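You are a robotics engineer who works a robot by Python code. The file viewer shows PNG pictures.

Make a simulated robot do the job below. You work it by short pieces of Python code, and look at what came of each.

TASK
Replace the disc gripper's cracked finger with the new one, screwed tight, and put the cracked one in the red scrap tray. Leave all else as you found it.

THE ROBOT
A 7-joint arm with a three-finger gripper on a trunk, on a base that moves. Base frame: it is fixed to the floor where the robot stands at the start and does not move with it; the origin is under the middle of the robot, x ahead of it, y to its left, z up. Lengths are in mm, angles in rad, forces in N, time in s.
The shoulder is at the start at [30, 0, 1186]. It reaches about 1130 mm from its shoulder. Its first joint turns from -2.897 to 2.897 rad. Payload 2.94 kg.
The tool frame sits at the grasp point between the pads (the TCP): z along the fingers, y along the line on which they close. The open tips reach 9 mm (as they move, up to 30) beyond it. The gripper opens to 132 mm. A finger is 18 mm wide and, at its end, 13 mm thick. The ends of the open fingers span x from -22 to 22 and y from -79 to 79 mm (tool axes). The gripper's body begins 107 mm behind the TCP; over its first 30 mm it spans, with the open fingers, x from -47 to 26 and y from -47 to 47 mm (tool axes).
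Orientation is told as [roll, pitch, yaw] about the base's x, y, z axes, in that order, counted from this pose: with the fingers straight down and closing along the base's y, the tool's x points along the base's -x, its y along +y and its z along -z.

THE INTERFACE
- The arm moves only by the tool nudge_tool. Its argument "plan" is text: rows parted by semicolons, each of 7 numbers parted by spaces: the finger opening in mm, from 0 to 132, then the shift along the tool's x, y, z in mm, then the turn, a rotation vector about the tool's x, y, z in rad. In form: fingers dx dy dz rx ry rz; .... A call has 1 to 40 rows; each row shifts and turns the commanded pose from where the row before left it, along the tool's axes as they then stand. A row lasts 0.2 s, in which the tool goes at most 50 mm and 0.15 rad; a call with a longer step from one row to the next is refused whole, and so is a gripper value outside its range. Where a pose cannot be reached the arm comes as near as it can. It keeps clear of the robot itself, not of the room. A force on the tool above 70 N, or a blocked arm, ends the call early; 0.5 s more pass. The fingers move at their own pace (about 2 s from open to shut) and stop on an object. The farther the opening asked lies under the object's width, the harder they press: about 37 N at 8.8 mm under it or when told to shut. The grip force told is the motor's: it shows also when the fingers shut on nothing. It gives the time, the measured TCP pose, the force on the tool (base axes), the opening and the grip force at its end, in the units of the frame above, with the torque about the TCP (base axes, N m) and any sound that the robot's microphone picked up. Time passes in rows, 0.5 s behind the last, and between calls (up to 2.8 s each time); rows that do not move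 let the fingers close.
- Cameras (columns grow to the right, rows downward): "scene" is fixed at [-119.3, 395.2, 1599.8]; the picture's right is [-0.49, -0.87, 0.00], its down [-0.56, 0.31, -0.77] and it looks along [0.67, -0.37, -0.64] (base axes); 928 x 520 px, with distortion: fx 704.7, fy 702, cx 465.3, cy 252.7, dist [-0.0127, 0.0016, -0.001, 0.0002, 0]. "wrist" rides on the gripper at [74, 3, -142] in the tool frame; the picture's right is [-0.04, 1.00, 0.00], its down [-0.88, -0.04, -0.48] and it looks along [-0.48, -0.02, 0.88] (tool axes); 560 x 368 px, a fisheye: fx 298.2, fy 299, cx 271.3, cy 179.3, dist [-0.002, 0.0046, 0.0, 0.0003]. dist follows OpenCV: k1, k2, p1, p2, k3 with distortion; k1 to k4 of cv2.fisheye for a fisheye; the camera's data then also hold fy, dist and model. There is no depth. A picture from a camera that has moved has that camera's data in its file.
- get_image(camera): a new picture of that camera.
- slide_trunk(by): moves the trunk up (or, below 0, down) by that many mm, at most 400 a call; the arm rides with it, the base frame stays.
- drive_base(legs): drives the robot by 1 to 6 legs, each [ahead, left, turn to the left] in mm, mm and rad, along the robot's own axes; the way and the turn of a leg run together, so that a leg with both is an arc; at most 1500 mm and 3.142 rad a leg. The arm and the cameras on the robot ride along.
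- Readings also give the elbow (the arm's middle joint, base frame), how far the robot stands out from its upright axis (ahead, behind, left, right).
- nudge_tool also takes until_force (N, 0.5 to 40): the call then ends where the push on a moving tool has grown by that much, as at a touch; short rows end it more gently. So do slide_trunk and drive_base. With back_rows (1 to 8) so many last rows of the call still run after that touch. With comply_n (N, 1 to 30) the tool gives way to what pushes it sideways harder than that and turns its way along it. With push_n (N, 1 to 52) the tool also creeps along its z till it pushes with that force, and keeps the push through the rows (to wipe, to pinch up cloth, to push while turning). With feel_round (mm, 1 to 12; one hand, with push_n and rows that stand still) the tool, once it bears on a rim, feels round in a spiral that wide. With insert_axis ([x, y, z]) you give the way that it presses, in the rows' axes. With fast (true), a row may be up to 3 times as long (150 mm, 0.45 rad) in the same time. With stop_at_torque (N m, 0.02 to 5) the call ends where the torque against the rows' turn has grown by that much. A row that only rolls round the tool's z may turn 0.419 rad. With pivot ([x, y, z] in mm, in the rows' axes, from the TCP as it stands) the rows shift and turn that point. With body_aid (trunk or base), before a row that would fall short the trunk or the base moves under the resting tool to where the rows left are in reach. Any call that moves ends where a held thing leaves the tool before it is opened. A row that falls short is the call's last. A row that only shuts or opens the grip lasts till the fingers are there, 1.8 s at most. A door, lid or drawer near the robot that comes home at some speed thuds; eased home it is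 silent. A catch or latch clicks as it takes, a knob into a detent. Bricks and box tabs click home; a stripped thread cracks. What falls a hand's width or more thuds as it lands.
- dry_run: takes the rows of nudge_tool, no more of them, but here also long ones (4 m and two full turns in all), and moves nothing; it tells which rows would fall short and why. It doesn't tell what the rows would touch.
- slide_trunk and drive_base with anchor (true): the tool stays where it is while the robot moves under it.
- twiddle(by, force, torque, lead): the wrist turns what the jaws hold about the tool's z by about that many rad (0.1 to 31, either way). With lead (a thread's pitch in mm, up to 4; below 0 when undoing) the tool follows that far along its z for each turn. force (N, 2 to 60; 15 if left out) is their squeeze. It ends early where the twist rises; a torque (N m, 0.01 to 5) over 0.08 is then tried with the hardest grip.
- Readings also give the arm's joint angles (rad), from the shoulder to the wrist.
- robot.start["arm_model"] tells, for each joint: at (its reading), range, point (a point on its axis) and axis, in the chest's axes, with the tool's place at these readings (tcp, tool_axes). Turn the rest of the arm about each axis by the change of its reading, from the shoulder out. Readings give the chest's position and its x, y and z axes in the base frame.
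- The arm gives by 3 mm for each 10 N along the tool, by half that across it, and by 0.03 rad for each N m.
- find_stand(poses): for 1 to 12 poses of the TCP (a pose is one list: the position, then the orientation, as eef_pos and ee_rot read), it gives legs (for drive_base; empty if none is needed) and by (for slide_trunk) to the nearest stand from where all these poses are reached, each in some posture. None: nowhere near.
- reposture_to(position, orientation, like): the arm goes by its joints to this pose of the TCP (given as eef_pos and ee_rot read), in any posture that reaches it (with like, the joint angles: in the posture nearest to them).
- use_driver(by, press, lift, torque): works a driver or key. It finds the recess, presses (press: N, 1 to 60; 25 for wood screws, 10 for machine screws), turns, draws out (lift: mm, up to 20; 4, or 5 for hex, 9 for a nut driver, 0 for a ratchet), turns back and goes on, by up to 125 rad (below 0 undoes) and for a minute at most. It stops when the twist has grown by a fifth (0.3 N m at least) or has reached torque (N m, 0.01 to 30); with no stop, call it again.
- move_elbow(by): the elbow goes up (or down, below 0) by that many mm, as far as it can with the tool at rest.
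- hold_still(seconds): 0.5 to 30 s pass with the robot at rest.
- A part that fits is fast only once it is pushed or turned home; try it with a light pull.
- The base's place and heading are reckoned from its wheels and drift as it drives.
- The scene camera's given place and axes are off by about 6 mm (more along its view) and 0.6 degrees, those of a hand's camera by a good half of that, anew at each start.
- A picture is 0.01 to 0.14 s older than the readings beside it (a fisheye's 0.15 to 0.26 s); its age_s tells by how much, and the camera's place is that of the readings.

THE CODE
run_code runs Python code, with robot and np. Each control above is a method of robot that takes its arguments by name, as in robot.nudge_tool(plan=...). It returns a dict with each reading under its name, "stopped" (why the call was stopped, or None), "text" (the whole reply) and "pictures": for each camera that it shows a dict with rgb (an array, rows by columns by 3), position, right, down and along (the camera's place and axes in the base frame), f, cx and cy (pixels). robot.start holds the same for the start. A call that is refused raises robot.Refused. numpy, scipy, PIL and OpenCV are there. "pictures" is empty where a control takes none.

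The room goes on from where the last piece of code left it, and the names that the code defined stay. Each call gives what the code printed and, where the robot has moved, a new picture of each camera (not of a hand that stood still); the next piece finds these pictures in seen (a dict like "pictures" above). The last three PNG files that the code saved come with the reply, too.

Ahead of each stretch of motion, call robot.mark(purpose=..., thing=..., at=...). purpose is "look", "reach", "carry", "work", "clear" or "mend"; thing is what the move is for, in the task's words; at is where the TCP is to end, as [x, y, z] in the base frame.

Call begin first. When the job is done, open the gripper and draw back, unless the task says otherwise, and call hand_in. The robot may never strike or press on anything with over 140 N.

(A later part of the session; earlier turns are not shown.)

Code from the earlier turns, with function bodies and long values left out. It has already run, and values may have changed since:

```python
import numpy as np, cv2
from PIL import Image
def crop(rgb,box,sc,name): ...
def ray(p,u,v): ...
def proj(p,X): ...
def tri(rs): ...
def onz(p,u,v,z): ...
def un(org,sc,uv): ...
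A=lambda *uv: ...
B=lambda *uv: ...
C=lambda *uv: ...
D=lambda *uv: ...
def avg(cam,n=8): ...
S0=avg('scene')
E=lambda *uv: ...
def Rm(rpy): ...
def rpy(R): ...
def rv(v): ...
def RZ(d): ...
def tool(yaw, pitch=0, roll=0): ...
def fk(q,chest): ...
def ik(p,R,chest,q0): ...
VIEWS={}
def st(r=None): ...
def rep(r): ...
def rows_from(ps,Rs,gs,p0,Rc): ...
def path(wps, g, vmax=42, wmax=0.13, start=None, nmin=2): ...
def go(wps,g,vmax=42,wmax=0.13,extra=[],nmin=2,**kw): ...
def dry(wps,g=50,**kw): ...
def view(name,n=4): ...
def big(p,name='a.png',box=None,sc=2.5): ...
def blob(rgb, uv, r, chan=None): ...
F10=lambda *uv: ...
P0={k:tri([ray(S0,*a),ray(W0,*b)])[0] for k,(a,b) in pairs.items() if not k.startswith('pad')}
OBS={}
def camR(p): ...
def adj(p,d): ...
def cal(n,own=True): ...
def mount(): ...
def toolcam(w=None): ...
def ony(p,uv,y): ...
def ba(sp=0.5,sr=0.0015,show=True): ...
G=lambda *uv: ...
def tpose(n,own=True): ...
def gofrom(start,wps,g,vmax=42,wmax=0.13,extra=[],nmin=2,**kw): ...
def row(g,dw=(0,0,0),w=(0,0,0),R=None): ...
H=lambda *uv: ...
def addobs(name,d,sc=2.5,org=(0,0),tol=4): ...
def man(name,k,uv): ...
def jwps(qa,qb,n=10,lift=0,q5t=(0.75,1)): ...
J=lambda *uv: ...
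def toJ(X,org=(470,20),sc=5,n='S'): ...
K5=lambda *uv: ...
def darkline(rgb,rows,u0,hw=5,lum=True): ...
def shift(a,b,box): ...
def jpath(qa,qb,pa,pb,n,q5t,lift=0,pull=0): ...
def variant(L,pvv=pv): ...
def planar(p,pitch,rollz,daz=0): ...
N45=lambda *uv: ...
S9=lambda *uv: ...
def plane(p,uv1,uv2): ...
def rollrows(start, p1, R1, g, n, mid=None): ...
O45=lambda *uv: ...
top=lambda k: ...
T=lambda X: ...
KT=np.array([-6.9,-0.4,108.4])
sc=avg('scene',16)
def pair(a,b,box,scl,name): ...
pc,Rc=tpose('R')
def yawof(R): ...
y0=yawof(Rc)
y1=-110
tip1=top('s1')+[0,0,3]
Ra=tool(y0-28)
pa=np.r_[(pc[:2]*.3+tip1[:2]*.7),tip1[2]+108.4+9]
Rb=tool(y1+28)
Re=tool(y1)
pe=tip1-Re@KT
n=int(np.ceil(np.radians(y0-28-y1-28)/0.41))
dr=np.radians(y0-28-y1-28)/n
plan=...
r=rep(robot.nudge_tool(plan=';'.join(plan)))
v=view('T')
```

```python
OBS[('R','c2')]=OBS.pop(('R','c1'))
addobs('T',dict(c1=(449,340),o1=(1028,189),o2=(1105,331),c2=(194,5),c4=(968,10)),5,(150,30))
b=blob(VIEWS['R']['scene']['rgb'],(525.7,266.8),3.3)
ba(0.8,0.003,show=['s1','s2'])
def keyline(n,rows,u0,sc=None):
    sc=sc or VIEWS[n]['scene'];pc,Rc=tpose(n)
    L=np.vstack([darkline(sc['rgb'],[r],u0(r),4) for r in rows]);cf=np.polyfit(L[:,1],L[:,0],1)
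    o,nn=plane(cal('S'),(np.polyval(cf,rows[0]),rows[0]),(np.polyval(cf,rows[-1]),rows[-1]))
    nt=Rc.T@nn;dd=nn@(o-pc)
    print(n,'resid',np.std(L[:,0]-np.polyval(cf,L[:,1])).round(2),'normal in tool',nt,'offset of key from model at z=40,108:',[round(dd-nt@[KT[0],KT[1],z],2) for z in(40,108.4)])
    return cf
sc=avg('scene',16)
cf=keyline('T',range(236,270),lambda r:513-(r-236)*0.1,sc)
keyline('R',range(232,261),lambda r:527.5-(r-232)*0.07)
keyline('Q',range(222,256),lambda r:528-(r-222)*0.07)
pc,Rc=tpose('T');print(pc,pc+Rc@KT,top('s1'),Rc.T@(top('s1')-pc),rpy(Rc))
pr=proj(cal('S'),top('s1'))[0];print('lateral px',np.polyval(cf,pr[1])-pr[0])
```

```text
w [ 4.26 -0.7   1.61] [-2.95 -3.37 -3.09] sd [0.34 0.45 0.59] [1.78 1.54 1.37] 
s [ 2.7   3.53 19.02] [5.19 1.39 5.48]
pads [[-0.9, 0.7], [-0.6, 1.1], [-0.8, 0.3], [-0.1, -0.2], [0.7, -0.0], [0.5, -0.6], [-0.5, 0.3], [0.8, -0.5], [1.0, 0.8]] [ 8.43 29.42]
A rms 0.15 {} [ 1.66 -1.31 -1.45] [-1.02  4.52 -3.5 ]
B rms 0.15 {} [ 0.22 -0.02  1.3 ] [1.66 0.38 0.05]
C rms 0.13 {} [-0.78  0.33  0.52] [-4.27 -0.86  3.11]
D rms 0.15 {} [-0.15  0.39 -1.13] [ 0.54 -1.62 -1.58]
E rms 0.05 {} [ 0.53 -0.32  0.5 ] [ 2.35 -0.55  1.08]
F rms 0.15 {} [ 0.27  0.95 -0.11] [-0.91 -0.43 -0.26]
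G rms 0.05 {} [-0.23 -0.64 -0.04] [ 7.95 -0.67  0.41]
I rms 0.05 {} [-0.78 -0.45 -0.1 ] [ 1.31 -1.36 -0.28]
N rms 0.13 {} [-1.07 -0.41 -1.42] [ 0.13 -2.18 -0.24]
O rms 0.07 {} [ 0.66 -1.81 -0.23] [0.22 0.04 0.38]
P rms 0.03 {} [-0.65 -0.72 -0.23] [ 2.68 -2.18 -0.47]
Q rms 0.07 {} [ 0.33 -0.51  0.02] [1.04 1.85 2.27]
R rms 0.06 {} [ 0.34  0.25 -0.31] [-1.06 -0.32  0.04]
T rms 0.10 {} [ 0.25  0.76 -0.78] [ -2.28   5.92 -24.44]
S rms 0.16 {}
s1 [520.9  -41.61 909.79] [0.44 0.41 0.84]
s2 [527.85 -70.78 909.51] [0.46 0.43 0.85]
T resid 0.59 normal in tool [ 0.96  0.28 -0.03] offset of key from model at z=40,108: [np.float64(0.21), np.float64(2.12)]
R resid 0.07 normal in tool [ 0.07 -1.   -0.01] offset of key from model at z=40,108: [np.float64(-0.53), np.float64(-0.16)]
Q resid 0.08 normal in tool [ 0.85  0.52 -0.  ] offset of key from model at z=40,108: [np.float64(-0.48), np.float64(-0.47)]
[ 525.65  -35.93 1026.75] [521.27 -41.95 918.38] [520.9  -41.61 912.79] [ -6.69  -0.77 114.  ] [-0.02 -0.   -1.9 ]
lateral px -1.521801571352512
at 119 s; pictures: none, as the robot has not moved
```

```python
print([rpy(tpose('T',o)[1]).round(4).tolist() for o in(False,True)],tpose('T',False)[0])
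v2=view('T2');print(rpy(tpose('T2',False)[1]).round(4).tolist(),tpose('T2',False)[0],shift(VIEWS['T'],v2,(170,10,260,110)),shift(VIEWS['T'],v2,(470,160,530,260)))
def overlay(n,own=True,name='a.png',scl=2.5):
    im=cv2.resize(VIEWS[n]['rgb'],None,fx=scl,fy=scl,interpolation=cv2.INTER_CUBIC)
    for o,col in((False,(255,0,0)),(True,(0,255,0))):
        for k,X in P0.items():
            u=(proj(cal(n,o),X)[0]+.5)*scl-.5
            if 0<u[0]<im.shape[1] and 0<u[1]<im.shape[0]: cv2.circle(im,(int(u[0]),int(u[1])),2,col,-1)
    Image.fromarray(im).save(name)
overlay('T')
L=np.vstack([darkline(sc['rgb'],[r],513-(r-236)*0.1,4) for r in range(236,273)]);print(L.T)
```

```text
[[-0.01, -0.0004, -1.9238], [-0.0166, -0.002, -1.8995]] [ 524.83  -34.84 1025.53]
[-0.01, -0.0004, -1.9238] [ 524.83  -34.84 1025.53] [-0.   -0.01] [0. 0.]
[[512.7  512.53 512.52 512.33 512.25 512.23 512.18 512.12 512.19 512.11 512.   511.87 510.6  510.89 511.81 511.28 512.11 512.   511.65 511.66 511.46
  513.84 510.67 510.66 510.61 510.67 510.45 510.41 510.21 510.09 510.1  510.03 510.03 510.03 509.83 509.77 509.61]
 [236.   237.   238.   239.   240.   241.   242.   243.   244.   245.   246.   247.   248.   249.   250.   251.   252.   253.   254.   255.   256.
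  257.   258.   259.   260.   261.   262.   263.   264.   265.   266.   267.   268.   269.   270.   271.   272.  ]
 [  2.8    2.41   2.25   2.79   2.76   2.75   2.64   2.77   2.83   2.66   2.47   2.75   1.5    1.48   2.41   2.68   1.43   1.23   1.72   1.9    1.68
    0.81   0.77   1.02   1.33   1.57   1.84   2.09   2.54   2.52   2.49   2.38   2.86   2.97   3.16   3.38   3.48]]
at 119 s; pictures: a.png
```

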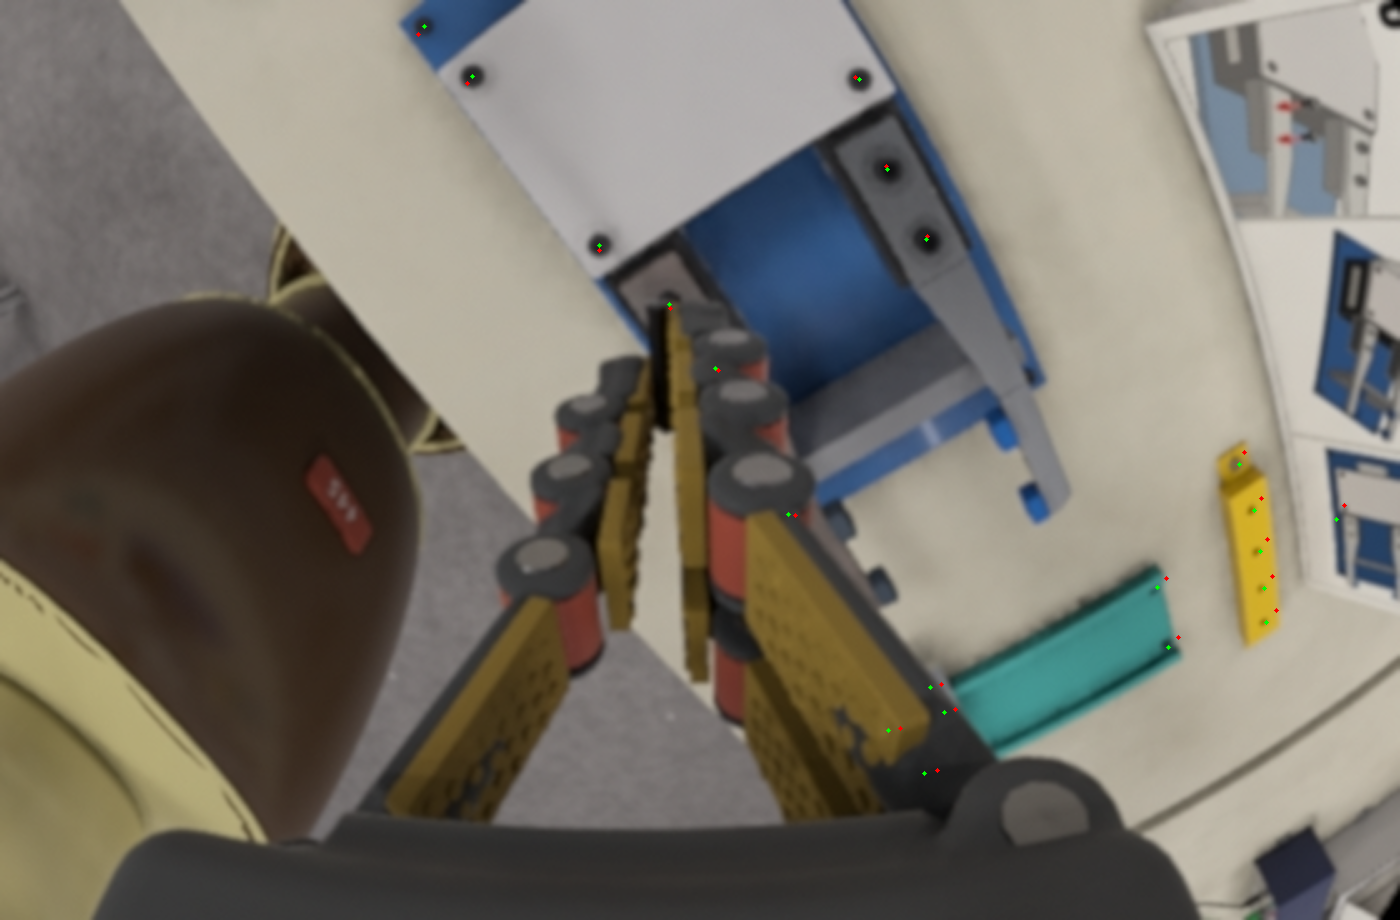

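```python
r=rep(robot.hold_still(seconds=0.5))
v=view('U');print(shift(VIEWS['T'],v,(170,10,260,110)),v['age_s'])
for k in [k for k in OBS if k[0] in('T','G')]: OBS.pop(k)
def autoobs(n,ks,tol=3):
    addobs(n,{k:None for k in ks},tol=tol)
autoobs('U',['c1','c2','c4','o1','o2','p2','y1','y2'])
ba(0.8,0.003,show=['s1','s2'])
sc=avg('scene',16)
rows=list(range(236,248))+list(range(264,273))
cf=keyline('U',rows,lambda r:513-(r-236)*0.1,sc)
pc,Rc=tpose('U');print(pc,pc+Rc@KT,top('s1'),Rc.T@(top('s1')-pc),rpy(Rc))
pr=proj(cal('S'),top('s1'))[0];print('lateral px',np.polyval(cf,pr[1])-pr[0])
```

```text
t 119.9 pos [525.9, -35.4, 1025.8] rot [-0.011, 0.002, -1.922] F [0.0, 0.7, -0.5] M [-0.01, 0.01, -0.01] w 4.8 gf 35.2 stop None
   | mean force: [0.03, 0.19, -0.14]
[-1.56  2.67] 0.236
w [ 4.29 -0.75  1.61] [-3.26 -3.65 -2.84] sd [0.32 0.44 0.59] [1.74 1.49 1.37] 
s [ 3.19  3.31 18.49] [4.94 0.95 5.34]
pads [[-0.9, 0.7], [-0.6, 1.1], [-0.7, 0.2], [-0.0, -0.3], [0.7, 0.0], [0.6, -0.6], [-0.5, 0.3], [0.8, -0.5], [1.0, 0.8]] [ 8.42 29.39]
A rms 0.15 {} [ 1.51 -1.28 -1.58] [-0.68  4.95 -3.91]
B rms 0.15 {'r1': [-0.1, -0.6]} [-0.01 -0.12  1.17] [ 1.78  1.08 -0.47]
C rms 0.13 {} [-0.76  0.33  0.57] [-4.03 -0.95  2.47]
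D rms 0.15 {} [-0.17  0.36 -1.08] [ 0.63 -1.63 -2.15]
E rms 0.04 {} [ 0.51 -0.36  0.54] [ 2.43 -0.55  0.53]
F rms 0.15 {} [ 0.24  0.9  -0.08] [-0.86 -0.49 -0.51]
I rms 0.05 {} [-0.75 -0.47 -0.13] [ 1.39 -1.19 -0.3 ]
N rms 0.14 {} [-1.11 -0.34 -1.41] [ 0.43 -1.81 -0.49]
O rms 0.07 {} [ 0.66 -1.88 -0.24] [0.34 0.1  0.37]
P rms 0.03 {} [-0.64 -0.77 -0.24] [ 2.85 -2.15 -0.45]
Q rms 0.05 {} [ 0.3  -0.42 -0.27] [1.22 1.84 1.24]
R rms 0.06 {} [ 0.35  0.32 -0.59] [-1.11  0.39 -1.29]
U rms 0.08 {} [-0.02  0.21 -0.15] [0.24 0.06 0.91]
S rms 0.15 {}
s1 [520.74 -41.6  909.82] [0.44 0.4  0.84]
s2 [527.7  -70.78 909.54] [0.46 0.42 0.85]
U resid 0.11 normal in tool [ 0.96  0.26 -0.03] offset of key from model at z=40,108: [np.float64(-0.35), np.float64(1.79)]
[ 524.85  -35.09 1025.8 ] [521.17 -41.05 917.41] [520.74 -41.6  912.82] [ -7.56  -0.57 112.99] [-0.01  0.   -1.92]
lateral px -1.8252028407401326
at 120 s; pictures: scene, wrist
```

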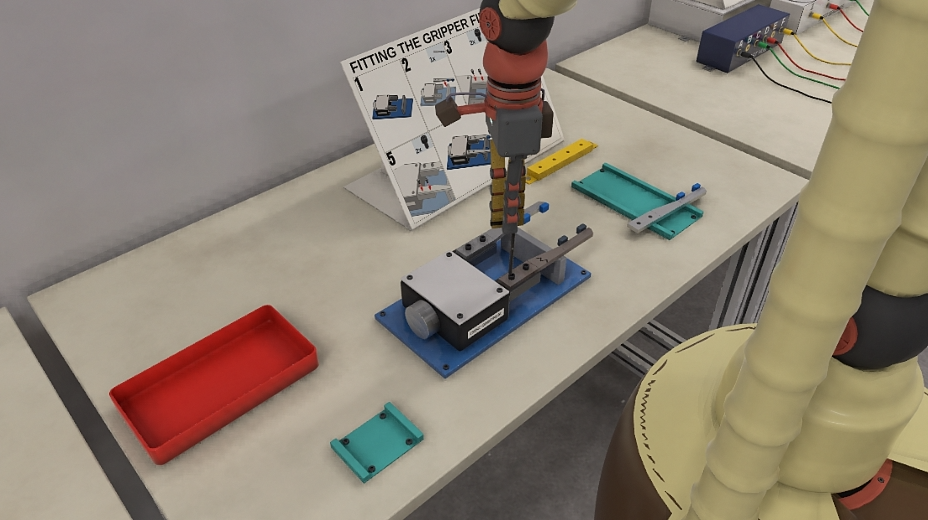

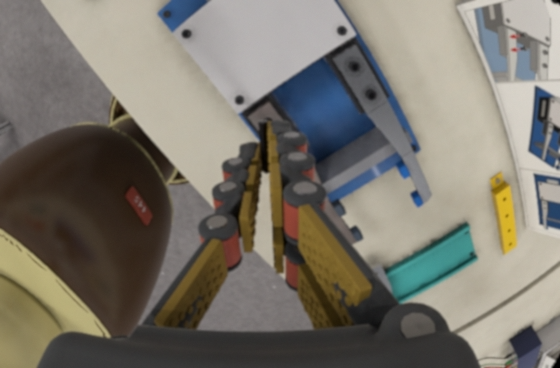

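```python
KT=np.array([-5.1,-0.1,108.4]);KA=np.array([0.031,-0.003,1]);KA/=np.linalg.norm(KA)
def align(R,a):
    d=R@a;w=np.cross(d,[0,0,-1.]);return rv(w)@R
Re=align(Rc,KA);pe=top('s1')+[0,0,1.5]-Re@KT
robot.mark(purpose='work',thing='inner screw of the cracked finger',at=list(pe))
STILL=lambda g:['%.1f 0 0 0 0 0 0'%g]
gofrom((pc,Rc),[(pe,Re)],0,extra=STILL(0))
sc=avg('scene',12);v=view('V');autoobs('V',['c1','c2','c4','o1','o2','p2','y1','y2']);ba(0.8,0.003,show=[])
cf=keyline('V',list(range(238,248))+list(range(264,273)),lambda r:513.5-(r-236)*0.07,sc)
pc,Rc=tpose('V');print('tip-top',pc+Rc@KT-top('s1'),Rc@KA)
pr=proj(cal('S'),top('s1'))[0];print('lateral px',np.polyval(cf,pr[1])-pr[0]);big(sc,'b.png',(490,235,540,295),14)
```

```text
t 120.7 pos [525.1, -33.5, 1022.5] rot [0.002, -0.033, -1.931] F [-1.1, 0.4, -1.2] M [-0.01, 0.0, -0.04] w 4.8 gf 35.9 stop None
   | joints allow a turn about the tool's z of: [0.698, -5.061]
w [ 4.46 -0.65  1.68] [-2.67 -4.49 -3.18] sd [0.32 0.44 0.58] [1.71 1.46 1.36] 
s [ 2.38  4.26 19.14] [5.59 1.66 4.93]
pads [[-0.9, 0.6], [-0.6, 1.1], [-0.7, 0.3], [-0.0, -0.2], [0.6, -0.0], [0.5, -0.6], [-0.5, 0.3], [0.8, -0.5], [1.0, 0.8]] [ 8.44 29.4 ]
A rms 0.15 {} [ 1.67 -1.3  -1.66] [-1.2   5.02 -3.93]
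B rms 0.15 {'r1': [-0.1, -0.6]} [ 0.1  -0.25  1.31] [ 1.38  1.17 -0.67]
C rms 0.13 {} [-0.77  0.34  0.6 ] [-4.04 -0.99  2.71]
D rms 0.14 {} [-0.22  0.33 -1.07] [ 0.61 -1.68 -1.91]
E rms 0.04 {} [ 0.46 -0.39  0.55] [ 2.4  -0.63  0.77]
F rms 0.15 {} [ 0.2   0.87 -0.04] [-0.82 -0.62 -0.4 ]
I rms 0.06 {} [-0.79 -0.5  -0.13] [ 1.38 -0.96 -0.52]
N rms 0.14 {} [-1.16 -0.37 -1.26] [ 0.48 -1.47  0.04]
O rms 0.07 {} [ 0.59 -1.92 -0.28] [-0.07  0.38  0.68]
P rms 0.03 {} [-0.62 -0.75 -0.23] [ 2.76 -2.1  -0.45]
Q rms 0.06 {} [ 0.14 -0.84 -0.25] [0.18 2.65 1.88]
R rms 0.05 {} [ 0.26  0.27 -0.34] [-0.89  0.74 -1.33]
U rms 0.08 {} [-0.21 -0.27 -0.12] [-1.06  0.95  1.39]
V rms 0.11 {} [ 0.81  2.83 -0.32] [ 4.91 -2.37 -2.62]
S rms 0.15 {}
V resid 0.08 normal in tool [ 0.97  0.24 -0.03] offset of key from model at z=40,108: [np.float64(-2.11), np.float64(-0.19)]
tip-top [-0.52  0.76  3.17] [-0.  0. -1.]
lateral px -0.10920033100819637
at 121 s; pictures: scene, wrist, b.png
```

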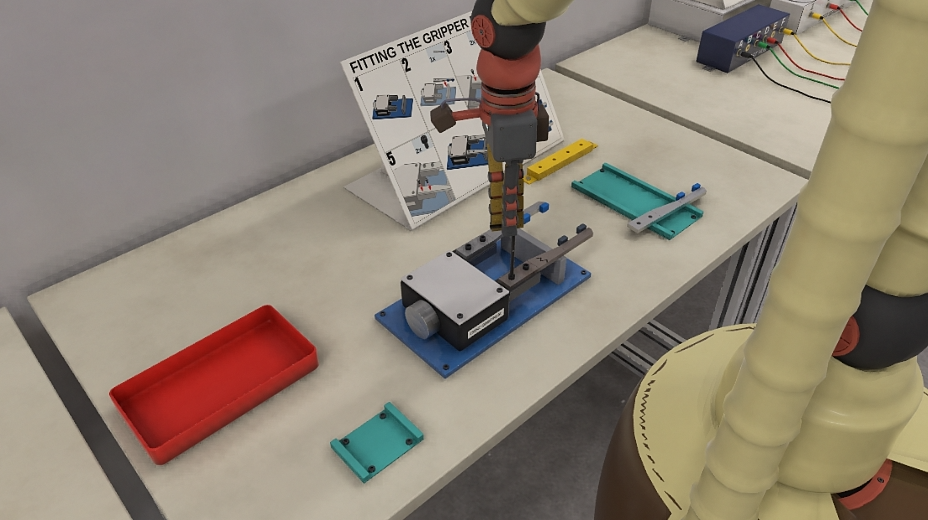

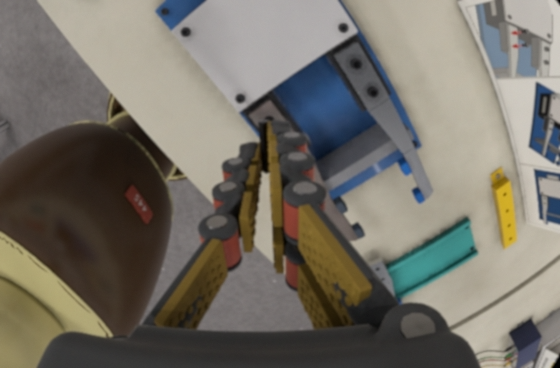

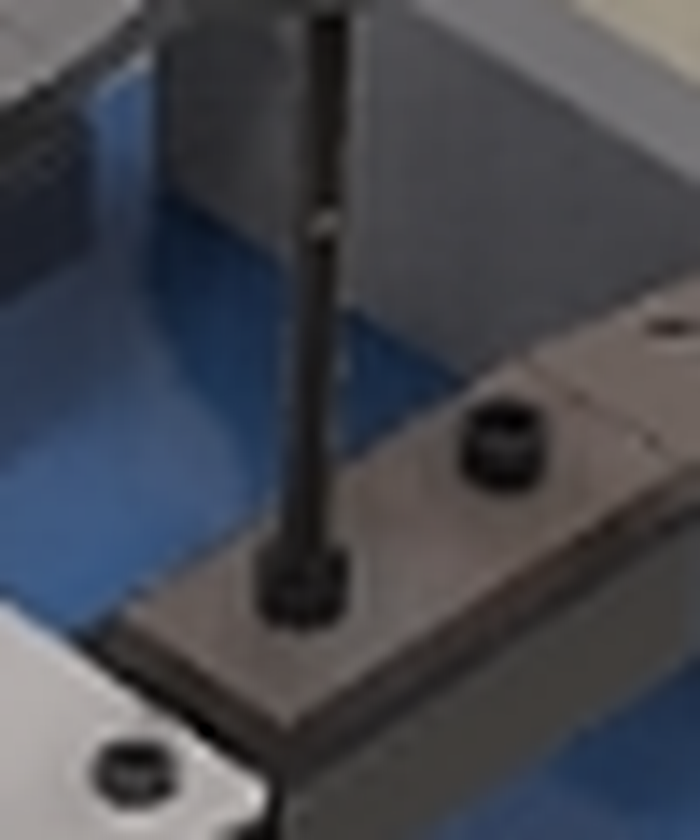

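```python
print(pe,tpose('V',False)[0],pc)
def turnrows(ang,step,g=0,adv=0):
    n=int(np.ceil(abs(ang)/step));return ['%.1f %.4f %.4f %.4f %.5f %.5f %.5f'%(g,*(KA*adv/n),*(KA*ang/n))]*n
plan=[row(0,[0.4,-0.35,-0.8],R=Rc)]+STILL(0)*3+turnrows(-1.2,0.06)
r=rep(robot.nudge_tool(plan=';'.join(plan),pivot=list(KT),push_n=7,insert_axis=list(KA),stop_at_torque=0.2))
```

```text
[ 523.45  -33.59 1022.51] [ 523.49  -31.58 1022.55] [ 523.26  -33.23 1023.89]
t 125.8 pos [515.8, -36.4, 1019.0] rot [0.008, -0.032, -0.729] F [-0.9, 1.0, 5.5] M [0.08, -0.02, 0.01] w 4.8 gf 35.7 stop None
   | joints allow a turn about the tool's z of: [1.92, -3.84]
at 126 s; pictures: scene, wrist
```

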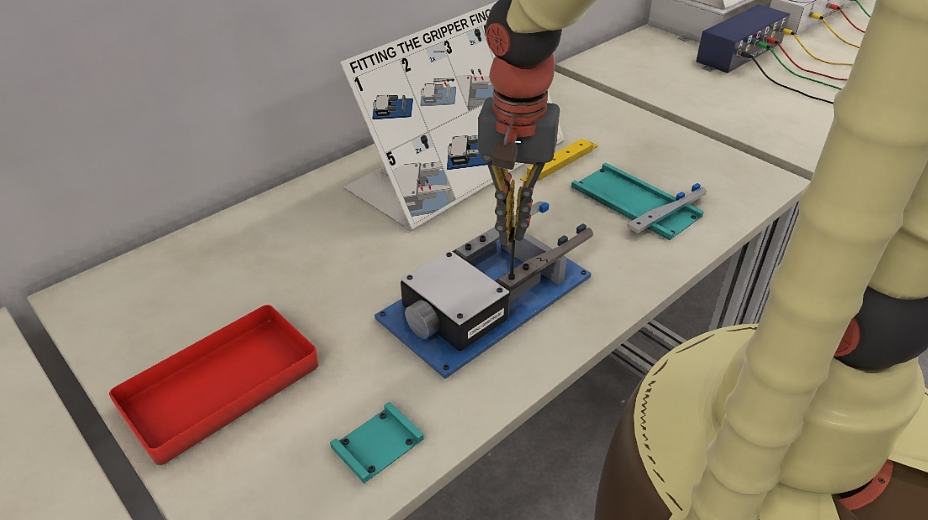

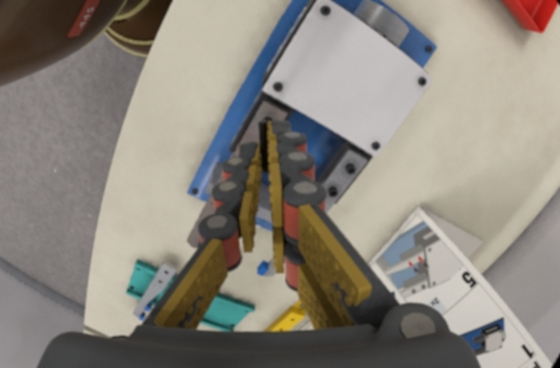

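```python
r=rep(robot.hold_still(seconds=0.5))
sc=avg('scene',16);v=view('W');autoobs('W',['c1','c2','c3','c4','o1','o2','p1'],4);ba(0.8,0.003,show=[])
cf=keyline('W',list(range(250,272)),lambda r:513.5-(r-236)*0.07,sc)
pc,Rc=tpose('W');print('tip-top',pc+Rc@KT-top('s1'),Rc@KA)
pr=proj(cal('S'),top('s1'))[0];print('lateral px',np.polyval(cf,pr[1])-pr[0]);pair(S0,sc,(497,255,529,290),22,'a.png')
print(np.vstack([darkline(sc['rgb'],[r],513.5-(r-236)*0.07,4) for r in range(250,274)]).T)
```

```text
t 126.3 pos [515.8, -36.5, 1019.0] rot [0.008, -0.032, -0.729] F [-0.2, 1.7, 6.0] M [0.12, 0.01, 0.0] w 4.8 gf 35.6 stop None
   | mean force: [-0.26, 1.43, 5.83]
w [ 4.41 -0.56  1.69] [-2.13 -4.1  -3.06] sd [0.31 0.43 0.58] [1.67 1.42 1.33] 
s [ 2.27  3.76 18.79] [5.19 1.79 4.62]
pads [[-0.9, 0.6], [-0.6, 1.1], [-0.7, 0.3], [-0.1, -0.2], [0.6, -0.0], [0.5, -0.6], [-0.5, 0.3], [0.8, -0.5], [1.0, 0.8]] [ 8.43 29.42]
A rms 0.15 {} [ 1.57 -1.24 -1.72] [-1.51  4.78 -4.08]
B rms 0.15 {'r1': [-0.1, -0.6]} [ 0.18 -0.2   1.18] [ 1.01  0.46 -0.89]
C rms 0.13 {} [-0.79  0.37  0.61] [-4.21 -1.06  2.63]
D rms 0.14 {} [-0.23  0.36 -1.07] [ 0.53 -1.7  -1.95]
E rms 0.04 {} [ 0.45 -0.37  0.55] [ 2.31 -0.63  0.73]
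F rms 0.15 {} [ 0.19  0.9  -0.03] [-0.87 -0.65 -0.42]
I rms 0.06 {} [-0.84 -0.47 -0.13] [ 1.29 -1.07 -0.6 ]
N rms 0.14 {} [-1.19 -0.37 -1.36] [ 0.37 -1.57 -0.17]
O rms 0.07 {} [ 0.62 -1.85 -0.29] [-0.23  0.24  0.59]
P rms 0.03 {} [-0.64 -0.7  -0.22] [ 2.59 -2.14 -0.46]
Q rms 0.06 {} [ 0.12 -0.78 -0.22] [0.   2.53 1.91]
R rms 0.05 {} [ 0.34  0.33 -0.46] [-1.    0.46 -1.28]
U rms 0.09 {} [-0.19 -0.22 -0.09] [-1.26  0.77  1.32]
V rms 0.12 {} [ 0.85  2.85 -0.3 ] [ 4.62 -2.6  -2.72]
W rms 0.25 {'o2': [0.9, -0.1]} [ 0.2  -0.32  0.13] [2.14 3.39 1.08]
S rms 0.15 {}
W resid 0.22 normal in tool [ 0.1   0.99 -0.03] offset of key from model at z=40,108: [np.float64(-1.92), np.float64(-0.0)]
tip-top [ 0.88  0.32 -2.1 ] [ 0.01  0.   -1.  ]
lateral px -0.4905236844554679
[[512.82 512.73 512.68 513.02 513.02 512.92 512.89 512.81 512.43 512.4  512.04 511.82 511.72 511.73 511.84 511.45 511.38 511.29 511.38 511.32 511.27
  511.23 511.2  511.19]
 [250.   251.   252.   253.   254.   255.   256.   257.   258.   259.   260.   261.   262.   263.   264.   265.   266.   267.   268.   269.   270.
  271.   272.   273.  ]
 [  2.76   2.53   1.9    1.32   1.25   1.37   1.63   1.45   1.47   1.61   1.92   1.71   1.78   1.92   2.26   2.47   2.29   2.41   2.92   3.05   3.
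    3.11   3.03   3.74]]
at 126 s; pictures: scene, wrist, a.png
```

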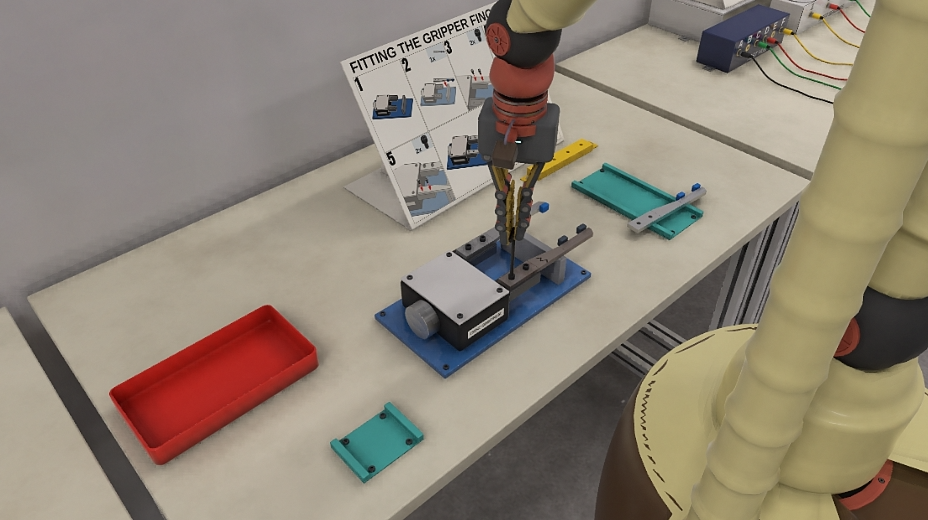

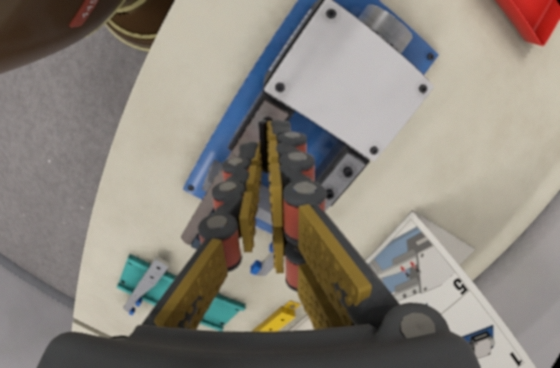

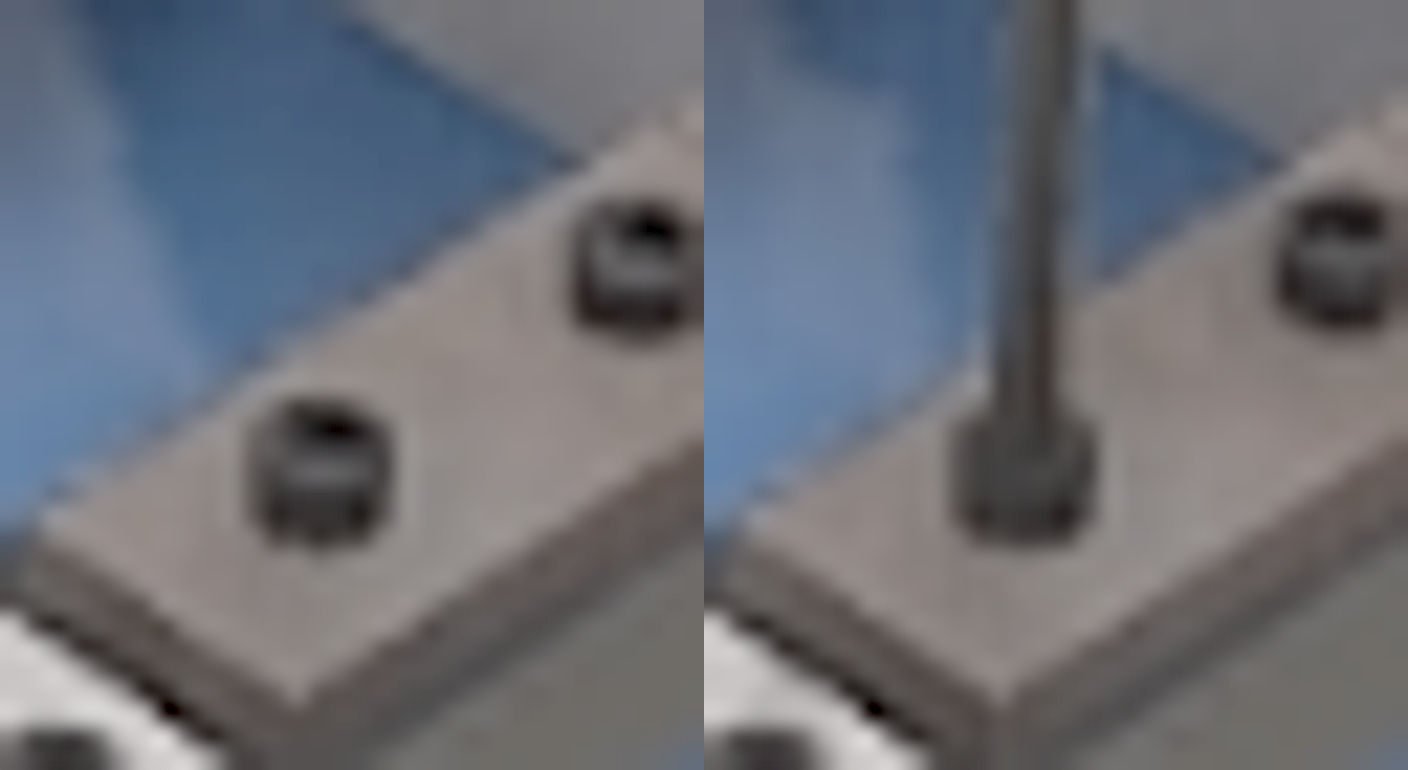

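```python
for nm,p in(('S0',S0),('U',VIEWS['U']['scene']),('V',VIEWS['V']['scene']),('now',sc)):
    g=p['rgb'][276:283,507:516].astype(float).mean(2);bg=p['rgb'][282:284,509:513].astype(float).mean()
    print(nm,'bg',bg.round(1),'dark area rows 278..281:',np.clip((bg-g[2:6,1:8])/(bg-20),0,1).sum(0).round(2),np.clip((bg-g[2:6,1:8])/(bg-20),0,1).sum().round(2));print(g.round(0)[2:6])
for nm,p in(('S0',S0),('now',sc)):
    g=p['rgb'][268:272,522:529].astype(float).mean(2);bg=p['rgb'][272:274,523:527].astype(float).mean();print('s2',nm,np.clip((bg-g)/(bg-20),0,1).sum().round(2))
```

```text
S0 bg 88.7 dark area rows 278..281: [0.9  1.88 1.85 2.26 1.96 1.77 0.7 ] 11.33
[[ 94.  49.  15.  18.  19.  17.   9.  46. 100.]
 [ 88.  79.  37.  36.  21.  30.  36.  83.  98.]
 [ 87.  83.  82.  85.  70.  82.  93.  96.  95.]
 [ 89.  83.  87.  87.  92.  91.  92.  94.  97.]]
U bg 84.3 dark area rows 278..281: [0.89 1.83 1.79 2.23 1.89 1.75 0.64] 11.03
[[89. 48. 17. 21. 20. 19. 13. 46. 97.]
 [84. 73. 38. 36. 22. 31. 36. 81. 93.]
 [83. 80. 80. 82. 67. 81. 91. 92. 90.]
 [85. 80. 82. 83. 87. 89. 89. 91. 93.]]
V bg 84.6 dark area rows 278..281: [0.93 1.89 1.79 2.19 1.86 1.72 0.67] 11.05
[[91. 46. 16. 22. 22. 21. 14. 46. 96.]
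 [86. 73. 37. 36. 22. 32. 38. 80. 95.]
 [84. 79. 78. 82. 69. 81. 91. 93. 92.]
 [85. 79. 81. 82. 90. 91. 90. 93. 94.]]
now bg 85.2 dark area rows 278..281: [1.02 1.86 1.88 2.03 1.9  1.77 0.68] 11.13
[[88. 44. 17. 22. 20. 17. 11. 45. 95.]
 [85. 72. 39. 35. 27. 29. 35. 81. 95.]
 [83. 79. 81. 80. 76. 82. 92. 95. 93.]
 [86. 79. 80. 82. 89. 91. 92. 94. 96.]]
s2 S0 15.36
s2 now 13.36
at 126 s; pictures: none, as the robot has not moved
```

```python
plan=turnrows(-0.5,0.05)+STILL(0)
r=rep(robot.nudge_tool(plan=';'.join(plan),pivot=list(KT),push_n=9,insert_axis=list(KA),stop_at_torque=0.15))
```

```text
t 128.7 pos [515.1, -40.0, 1018.4] rot [0.005, -0.035, -0.228] F [-0.9, -0.3, 8.2] M [-0.02, 0.08, -0.01] w 4.8 gf 35.6 stop None
   | joints allow a turn about the tool's z of: [2.443, -3.316]
at 129 s; pictures: scene, wrist
```

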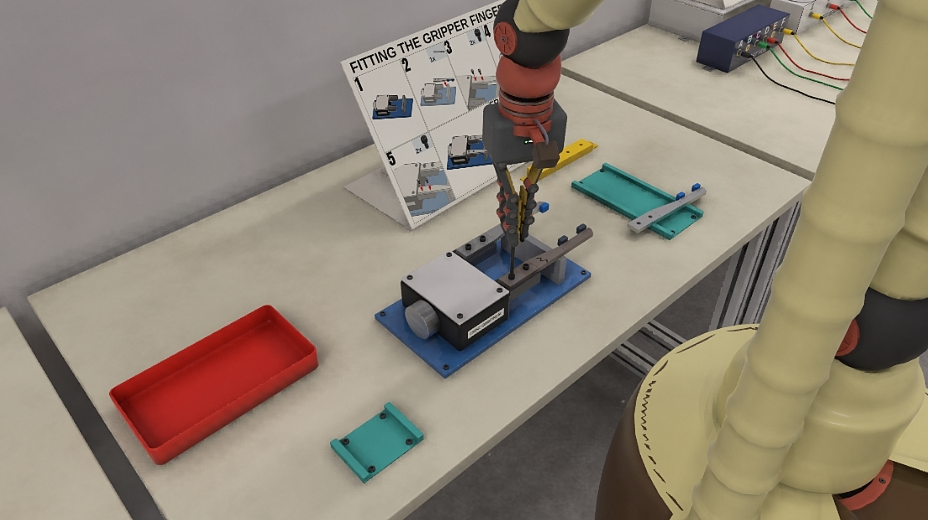

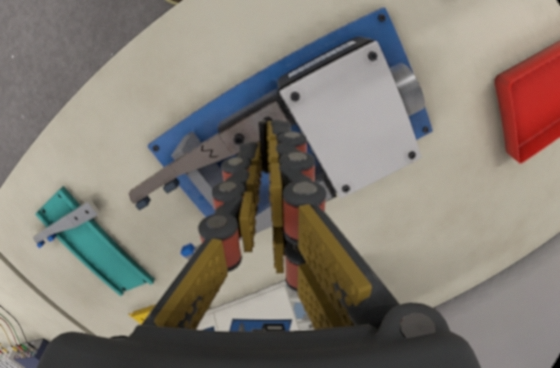

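```python
sc=avg('scene',24)
def area1(p):
    g=p['rgb'][276:283,507:516].astype(float).mean(2);bg=p['rgb'][282:284,509:513].astype(float).mean();print(g.round(0)[2:6]);return np.clip((bg-g[2:6,1:8])/(bg-20),0,1).sum().round(2)
print(area1(sc))
v=view('X');pair(S0,sc,(497,255,529,290),22,'a.png');big(v,'b.png',(225,85,315,165),12)
print(np.vstack([darkline(sc['rgb'],[r],513.5-(r-236)*0.07,4) for r in range(262,274)]).T,proj(cal('S'),[top('s1'),top('s1')+[0,0,15]]))
```

```text
[[91. 44. 14. 20. 19. 17. 15. 45. 94.]
 [87. 77. 38. 31. 27. 30. 46. 80. 94.]
 [84. 78. 76. 73. 68. 73. 87. 91. 91.]
 [85. 79. 75. 77. 80. 85. 88. 92. 95.]]
11.57
[[511.92 511.76 511.66 511.58 511.75 511.58 511.55 511.4  511.36 511.27 511.37 511.25]
 [262.   263.   264.   265.   266.   267.   268.   269.   270.   271.   272.   273.  ]
 [  2.52   2.63   2.74   2.92   2.87   3.41   3.82   3.61   3.44   3.42   3.44   3.91]] [[511.21 274.51]
 [511.63 266.66]]
at 129 s; pictures: a.png, b.png
```

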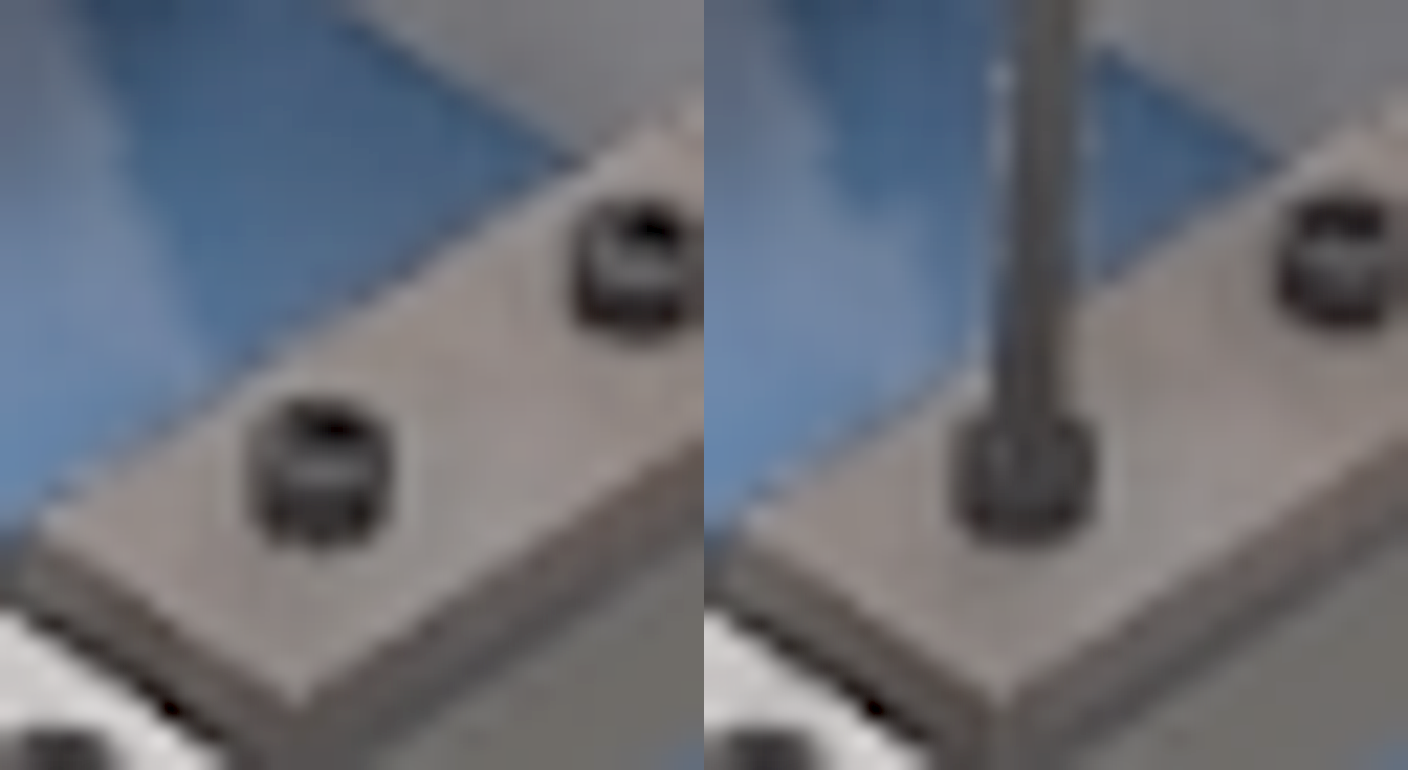

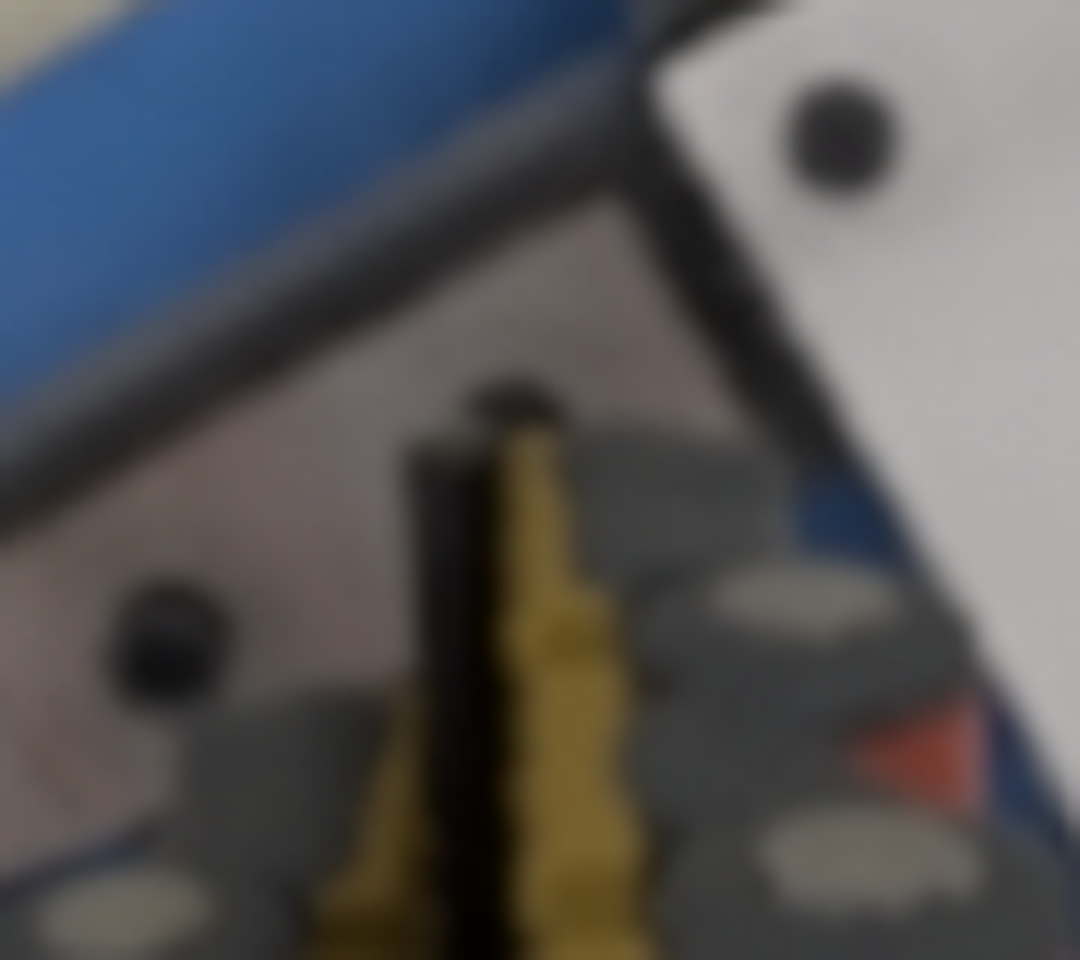

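```python
plan=turnrows(-2.9,0.13)+STILL(0)*2
r=rep(robot.nudge_tool(plan=';'.join(plan),pivot=list(KT),push_n=7,insert_axis=list(KA),stop_at_torque=0.15))
sc=avg('scene',24);print(area1(sc));pair(S0,sc,(497,255,529,290),22,'a.png')
```

```text
t 133.9 pos [529.1, -43.8, 1019.3] rot [0.007, -0.026, 2.674] F [0.1, -0.5, 7.2] M [0.0, 0.06, -0.01] w 4.8 gf 34.9 stop None
   | mean force: [-0.41, -0.41, 6.64]
   | joints allow a turn about the tool's z of: [5.411, -0.349]
[[89. 59. 22. 21. 19. 15. 15. 45. 95.]
 [84. 80. 52. 38. 33. 35. 58. 89. 93.]
 [83. 77. 77. 81. 78. 86. 90. 90. 92.]
 [85. 79. 77. 79. 83. 86. 88. 90. 95.]]
9.6
at 134 s; pictures: scene, wrist, a.png
```

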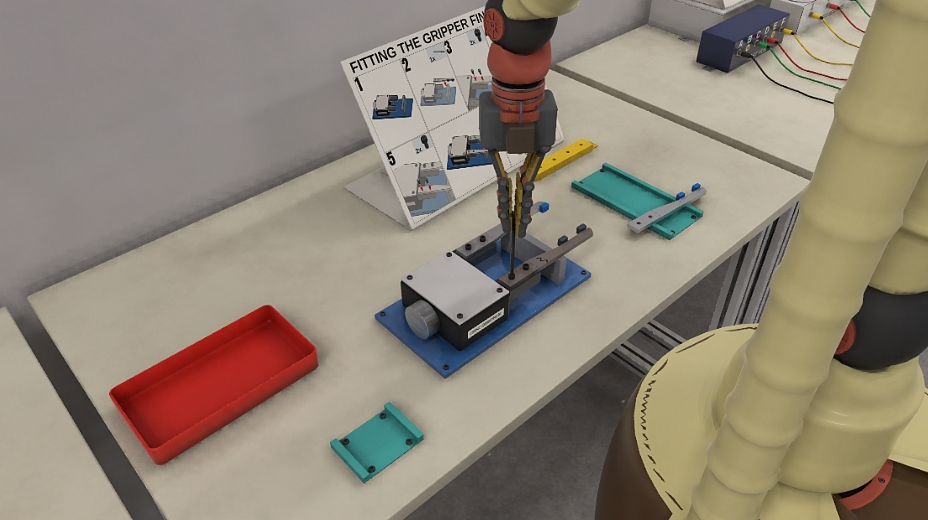

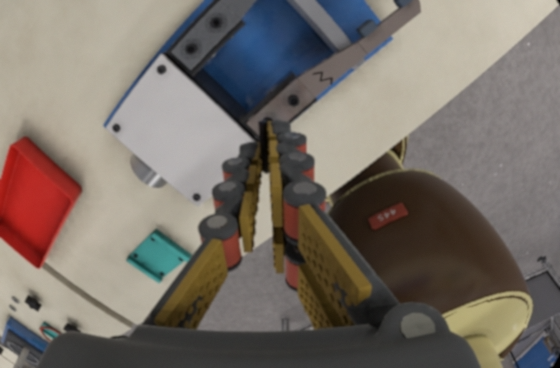

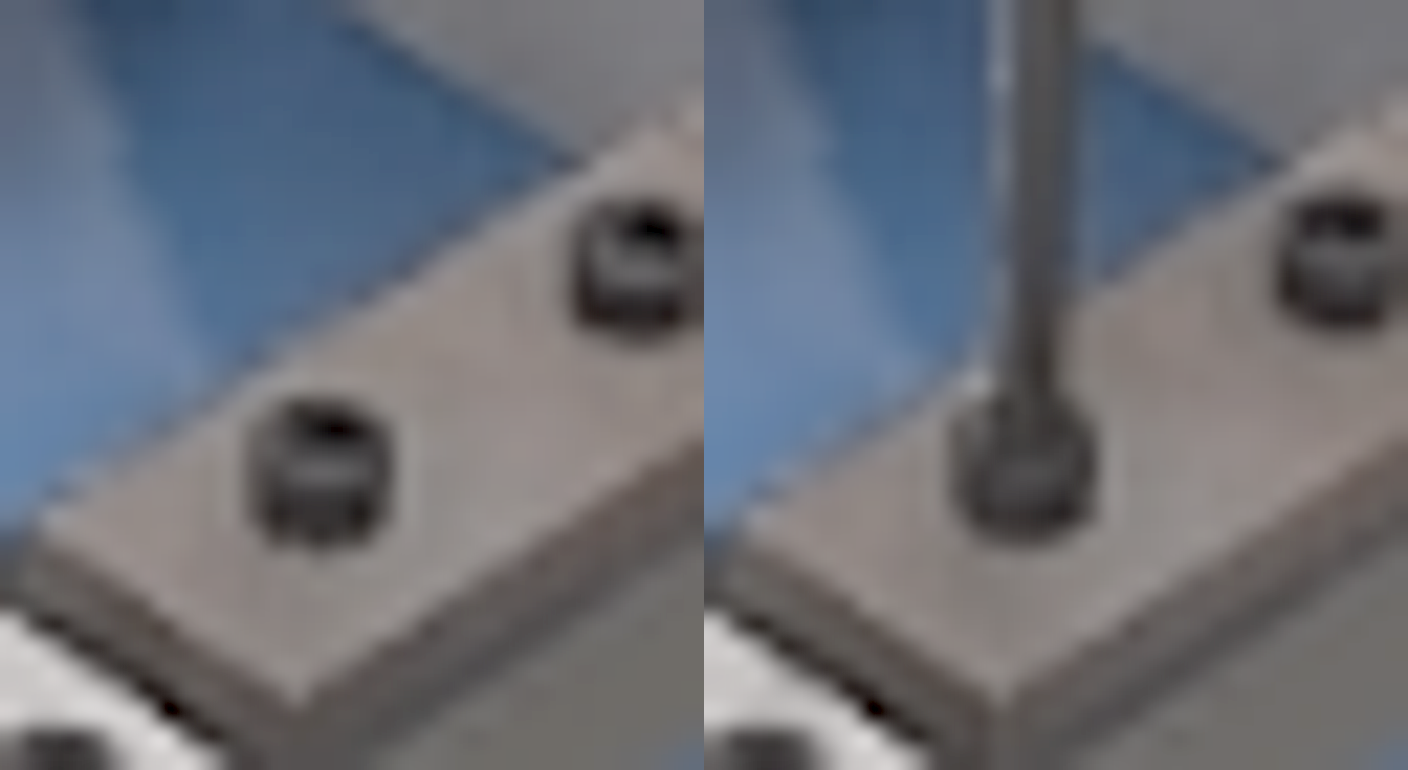

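```python
TL=tri([ray(cal('S'),340.5,62),ray(cal('H'),534,199),ray(cal('I'),524,276.5)]);print(TL)
BL=onz(cal('S'),412,228,838);BR=onz(cal('S'),565,141,838);print(BL,BR)
sn=np.cross(BR-BL,TL[0]-BL);sn/=np.linalg.norm(sn);sn*=-np.sign(sn[0]);print(sn)
signd=lambda X:(np.array(X)-BL)@sn
print(signd(P0['y1']),signd(P0['y4']))
for yw in(150,166,120,86):
    R=tool(yw);p=P0['y1']+[0,0,-13]-R@KT;print(yw,'cam',p+R@[103,3,-140],signd(p+R@[103,3,-140]),signd(p+R@[90,3,-120]))
R=tool(-14,-8);p=P0['y1']+[0,0,-13]-R@[7,0,108];print(signd(p+R@[-60,0,-120]),signd(p+R@[-22,0,30]))
```

```text
(array([ 916.25,   39.26, 1103.23]), [3.2, 2.7, 4.2])
[778.88  -4.79 838.  ] [ 887.61 -406.62  838.  ]
[-0.85 -0.23  0.48]
46.89831661429008 50.548258853390244
150 cam [ 902.95 -347.63 1090.95] 94.2165604494419 92.72522951170758
166 cam [ 915.02 -320.05 1090.95] 77.6491051042858 78.07747720655354
120 cam [ 862.25 -386.06 1090.95] 137.55931837569673 130.94004978495522
86 cam [ 800.25 -398.51 1090.95] 193.0025729032262 179.7085967037237
126.37076185455832 65.78702503951584
at 134 s; pictures: none, as the robot has not moved
```

```python
pc,Rc=st()
Re=align(tool(160),KA);pe=P0['y1']+[0,0,5]-Re@KT
robot.mark(purpose='carry',thing='hex key',at=list(pe))
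plan=[row(0,[0,0,3]),row(0,[0,0,6])]+path([(pc+[5,-3,38],Rc),(np.array([640,-150,1062.]),Re),(np.array([790,-270,1030.]),Re),(pe+[0,0,20],Re),(pe,Re)],0,start=(pc+[0,0,9],Rc))+STILL(0)*2
r=rep(robot.nudge_tool(plan=';'.join(plan)))
v=view('Y');big(v);big(v['scene'],'b.png',(505,110,585,195),10)
```

```text
t 138.9 pos [819.8, -294.9, 964.9] rot [0.018, -0.027, 2.769] F [-0.2, -0.8, -0.6] M [0.01, 0.02, -0.01] w 4.8 gf 35.2 stop None
   | mean force: [0.12, -0.01, -0.23]
   | joints allow a turn about the tool's z of: [5.934, 0.0]
at 139 s; pictures: scene, wrist, a.png, b.png
```

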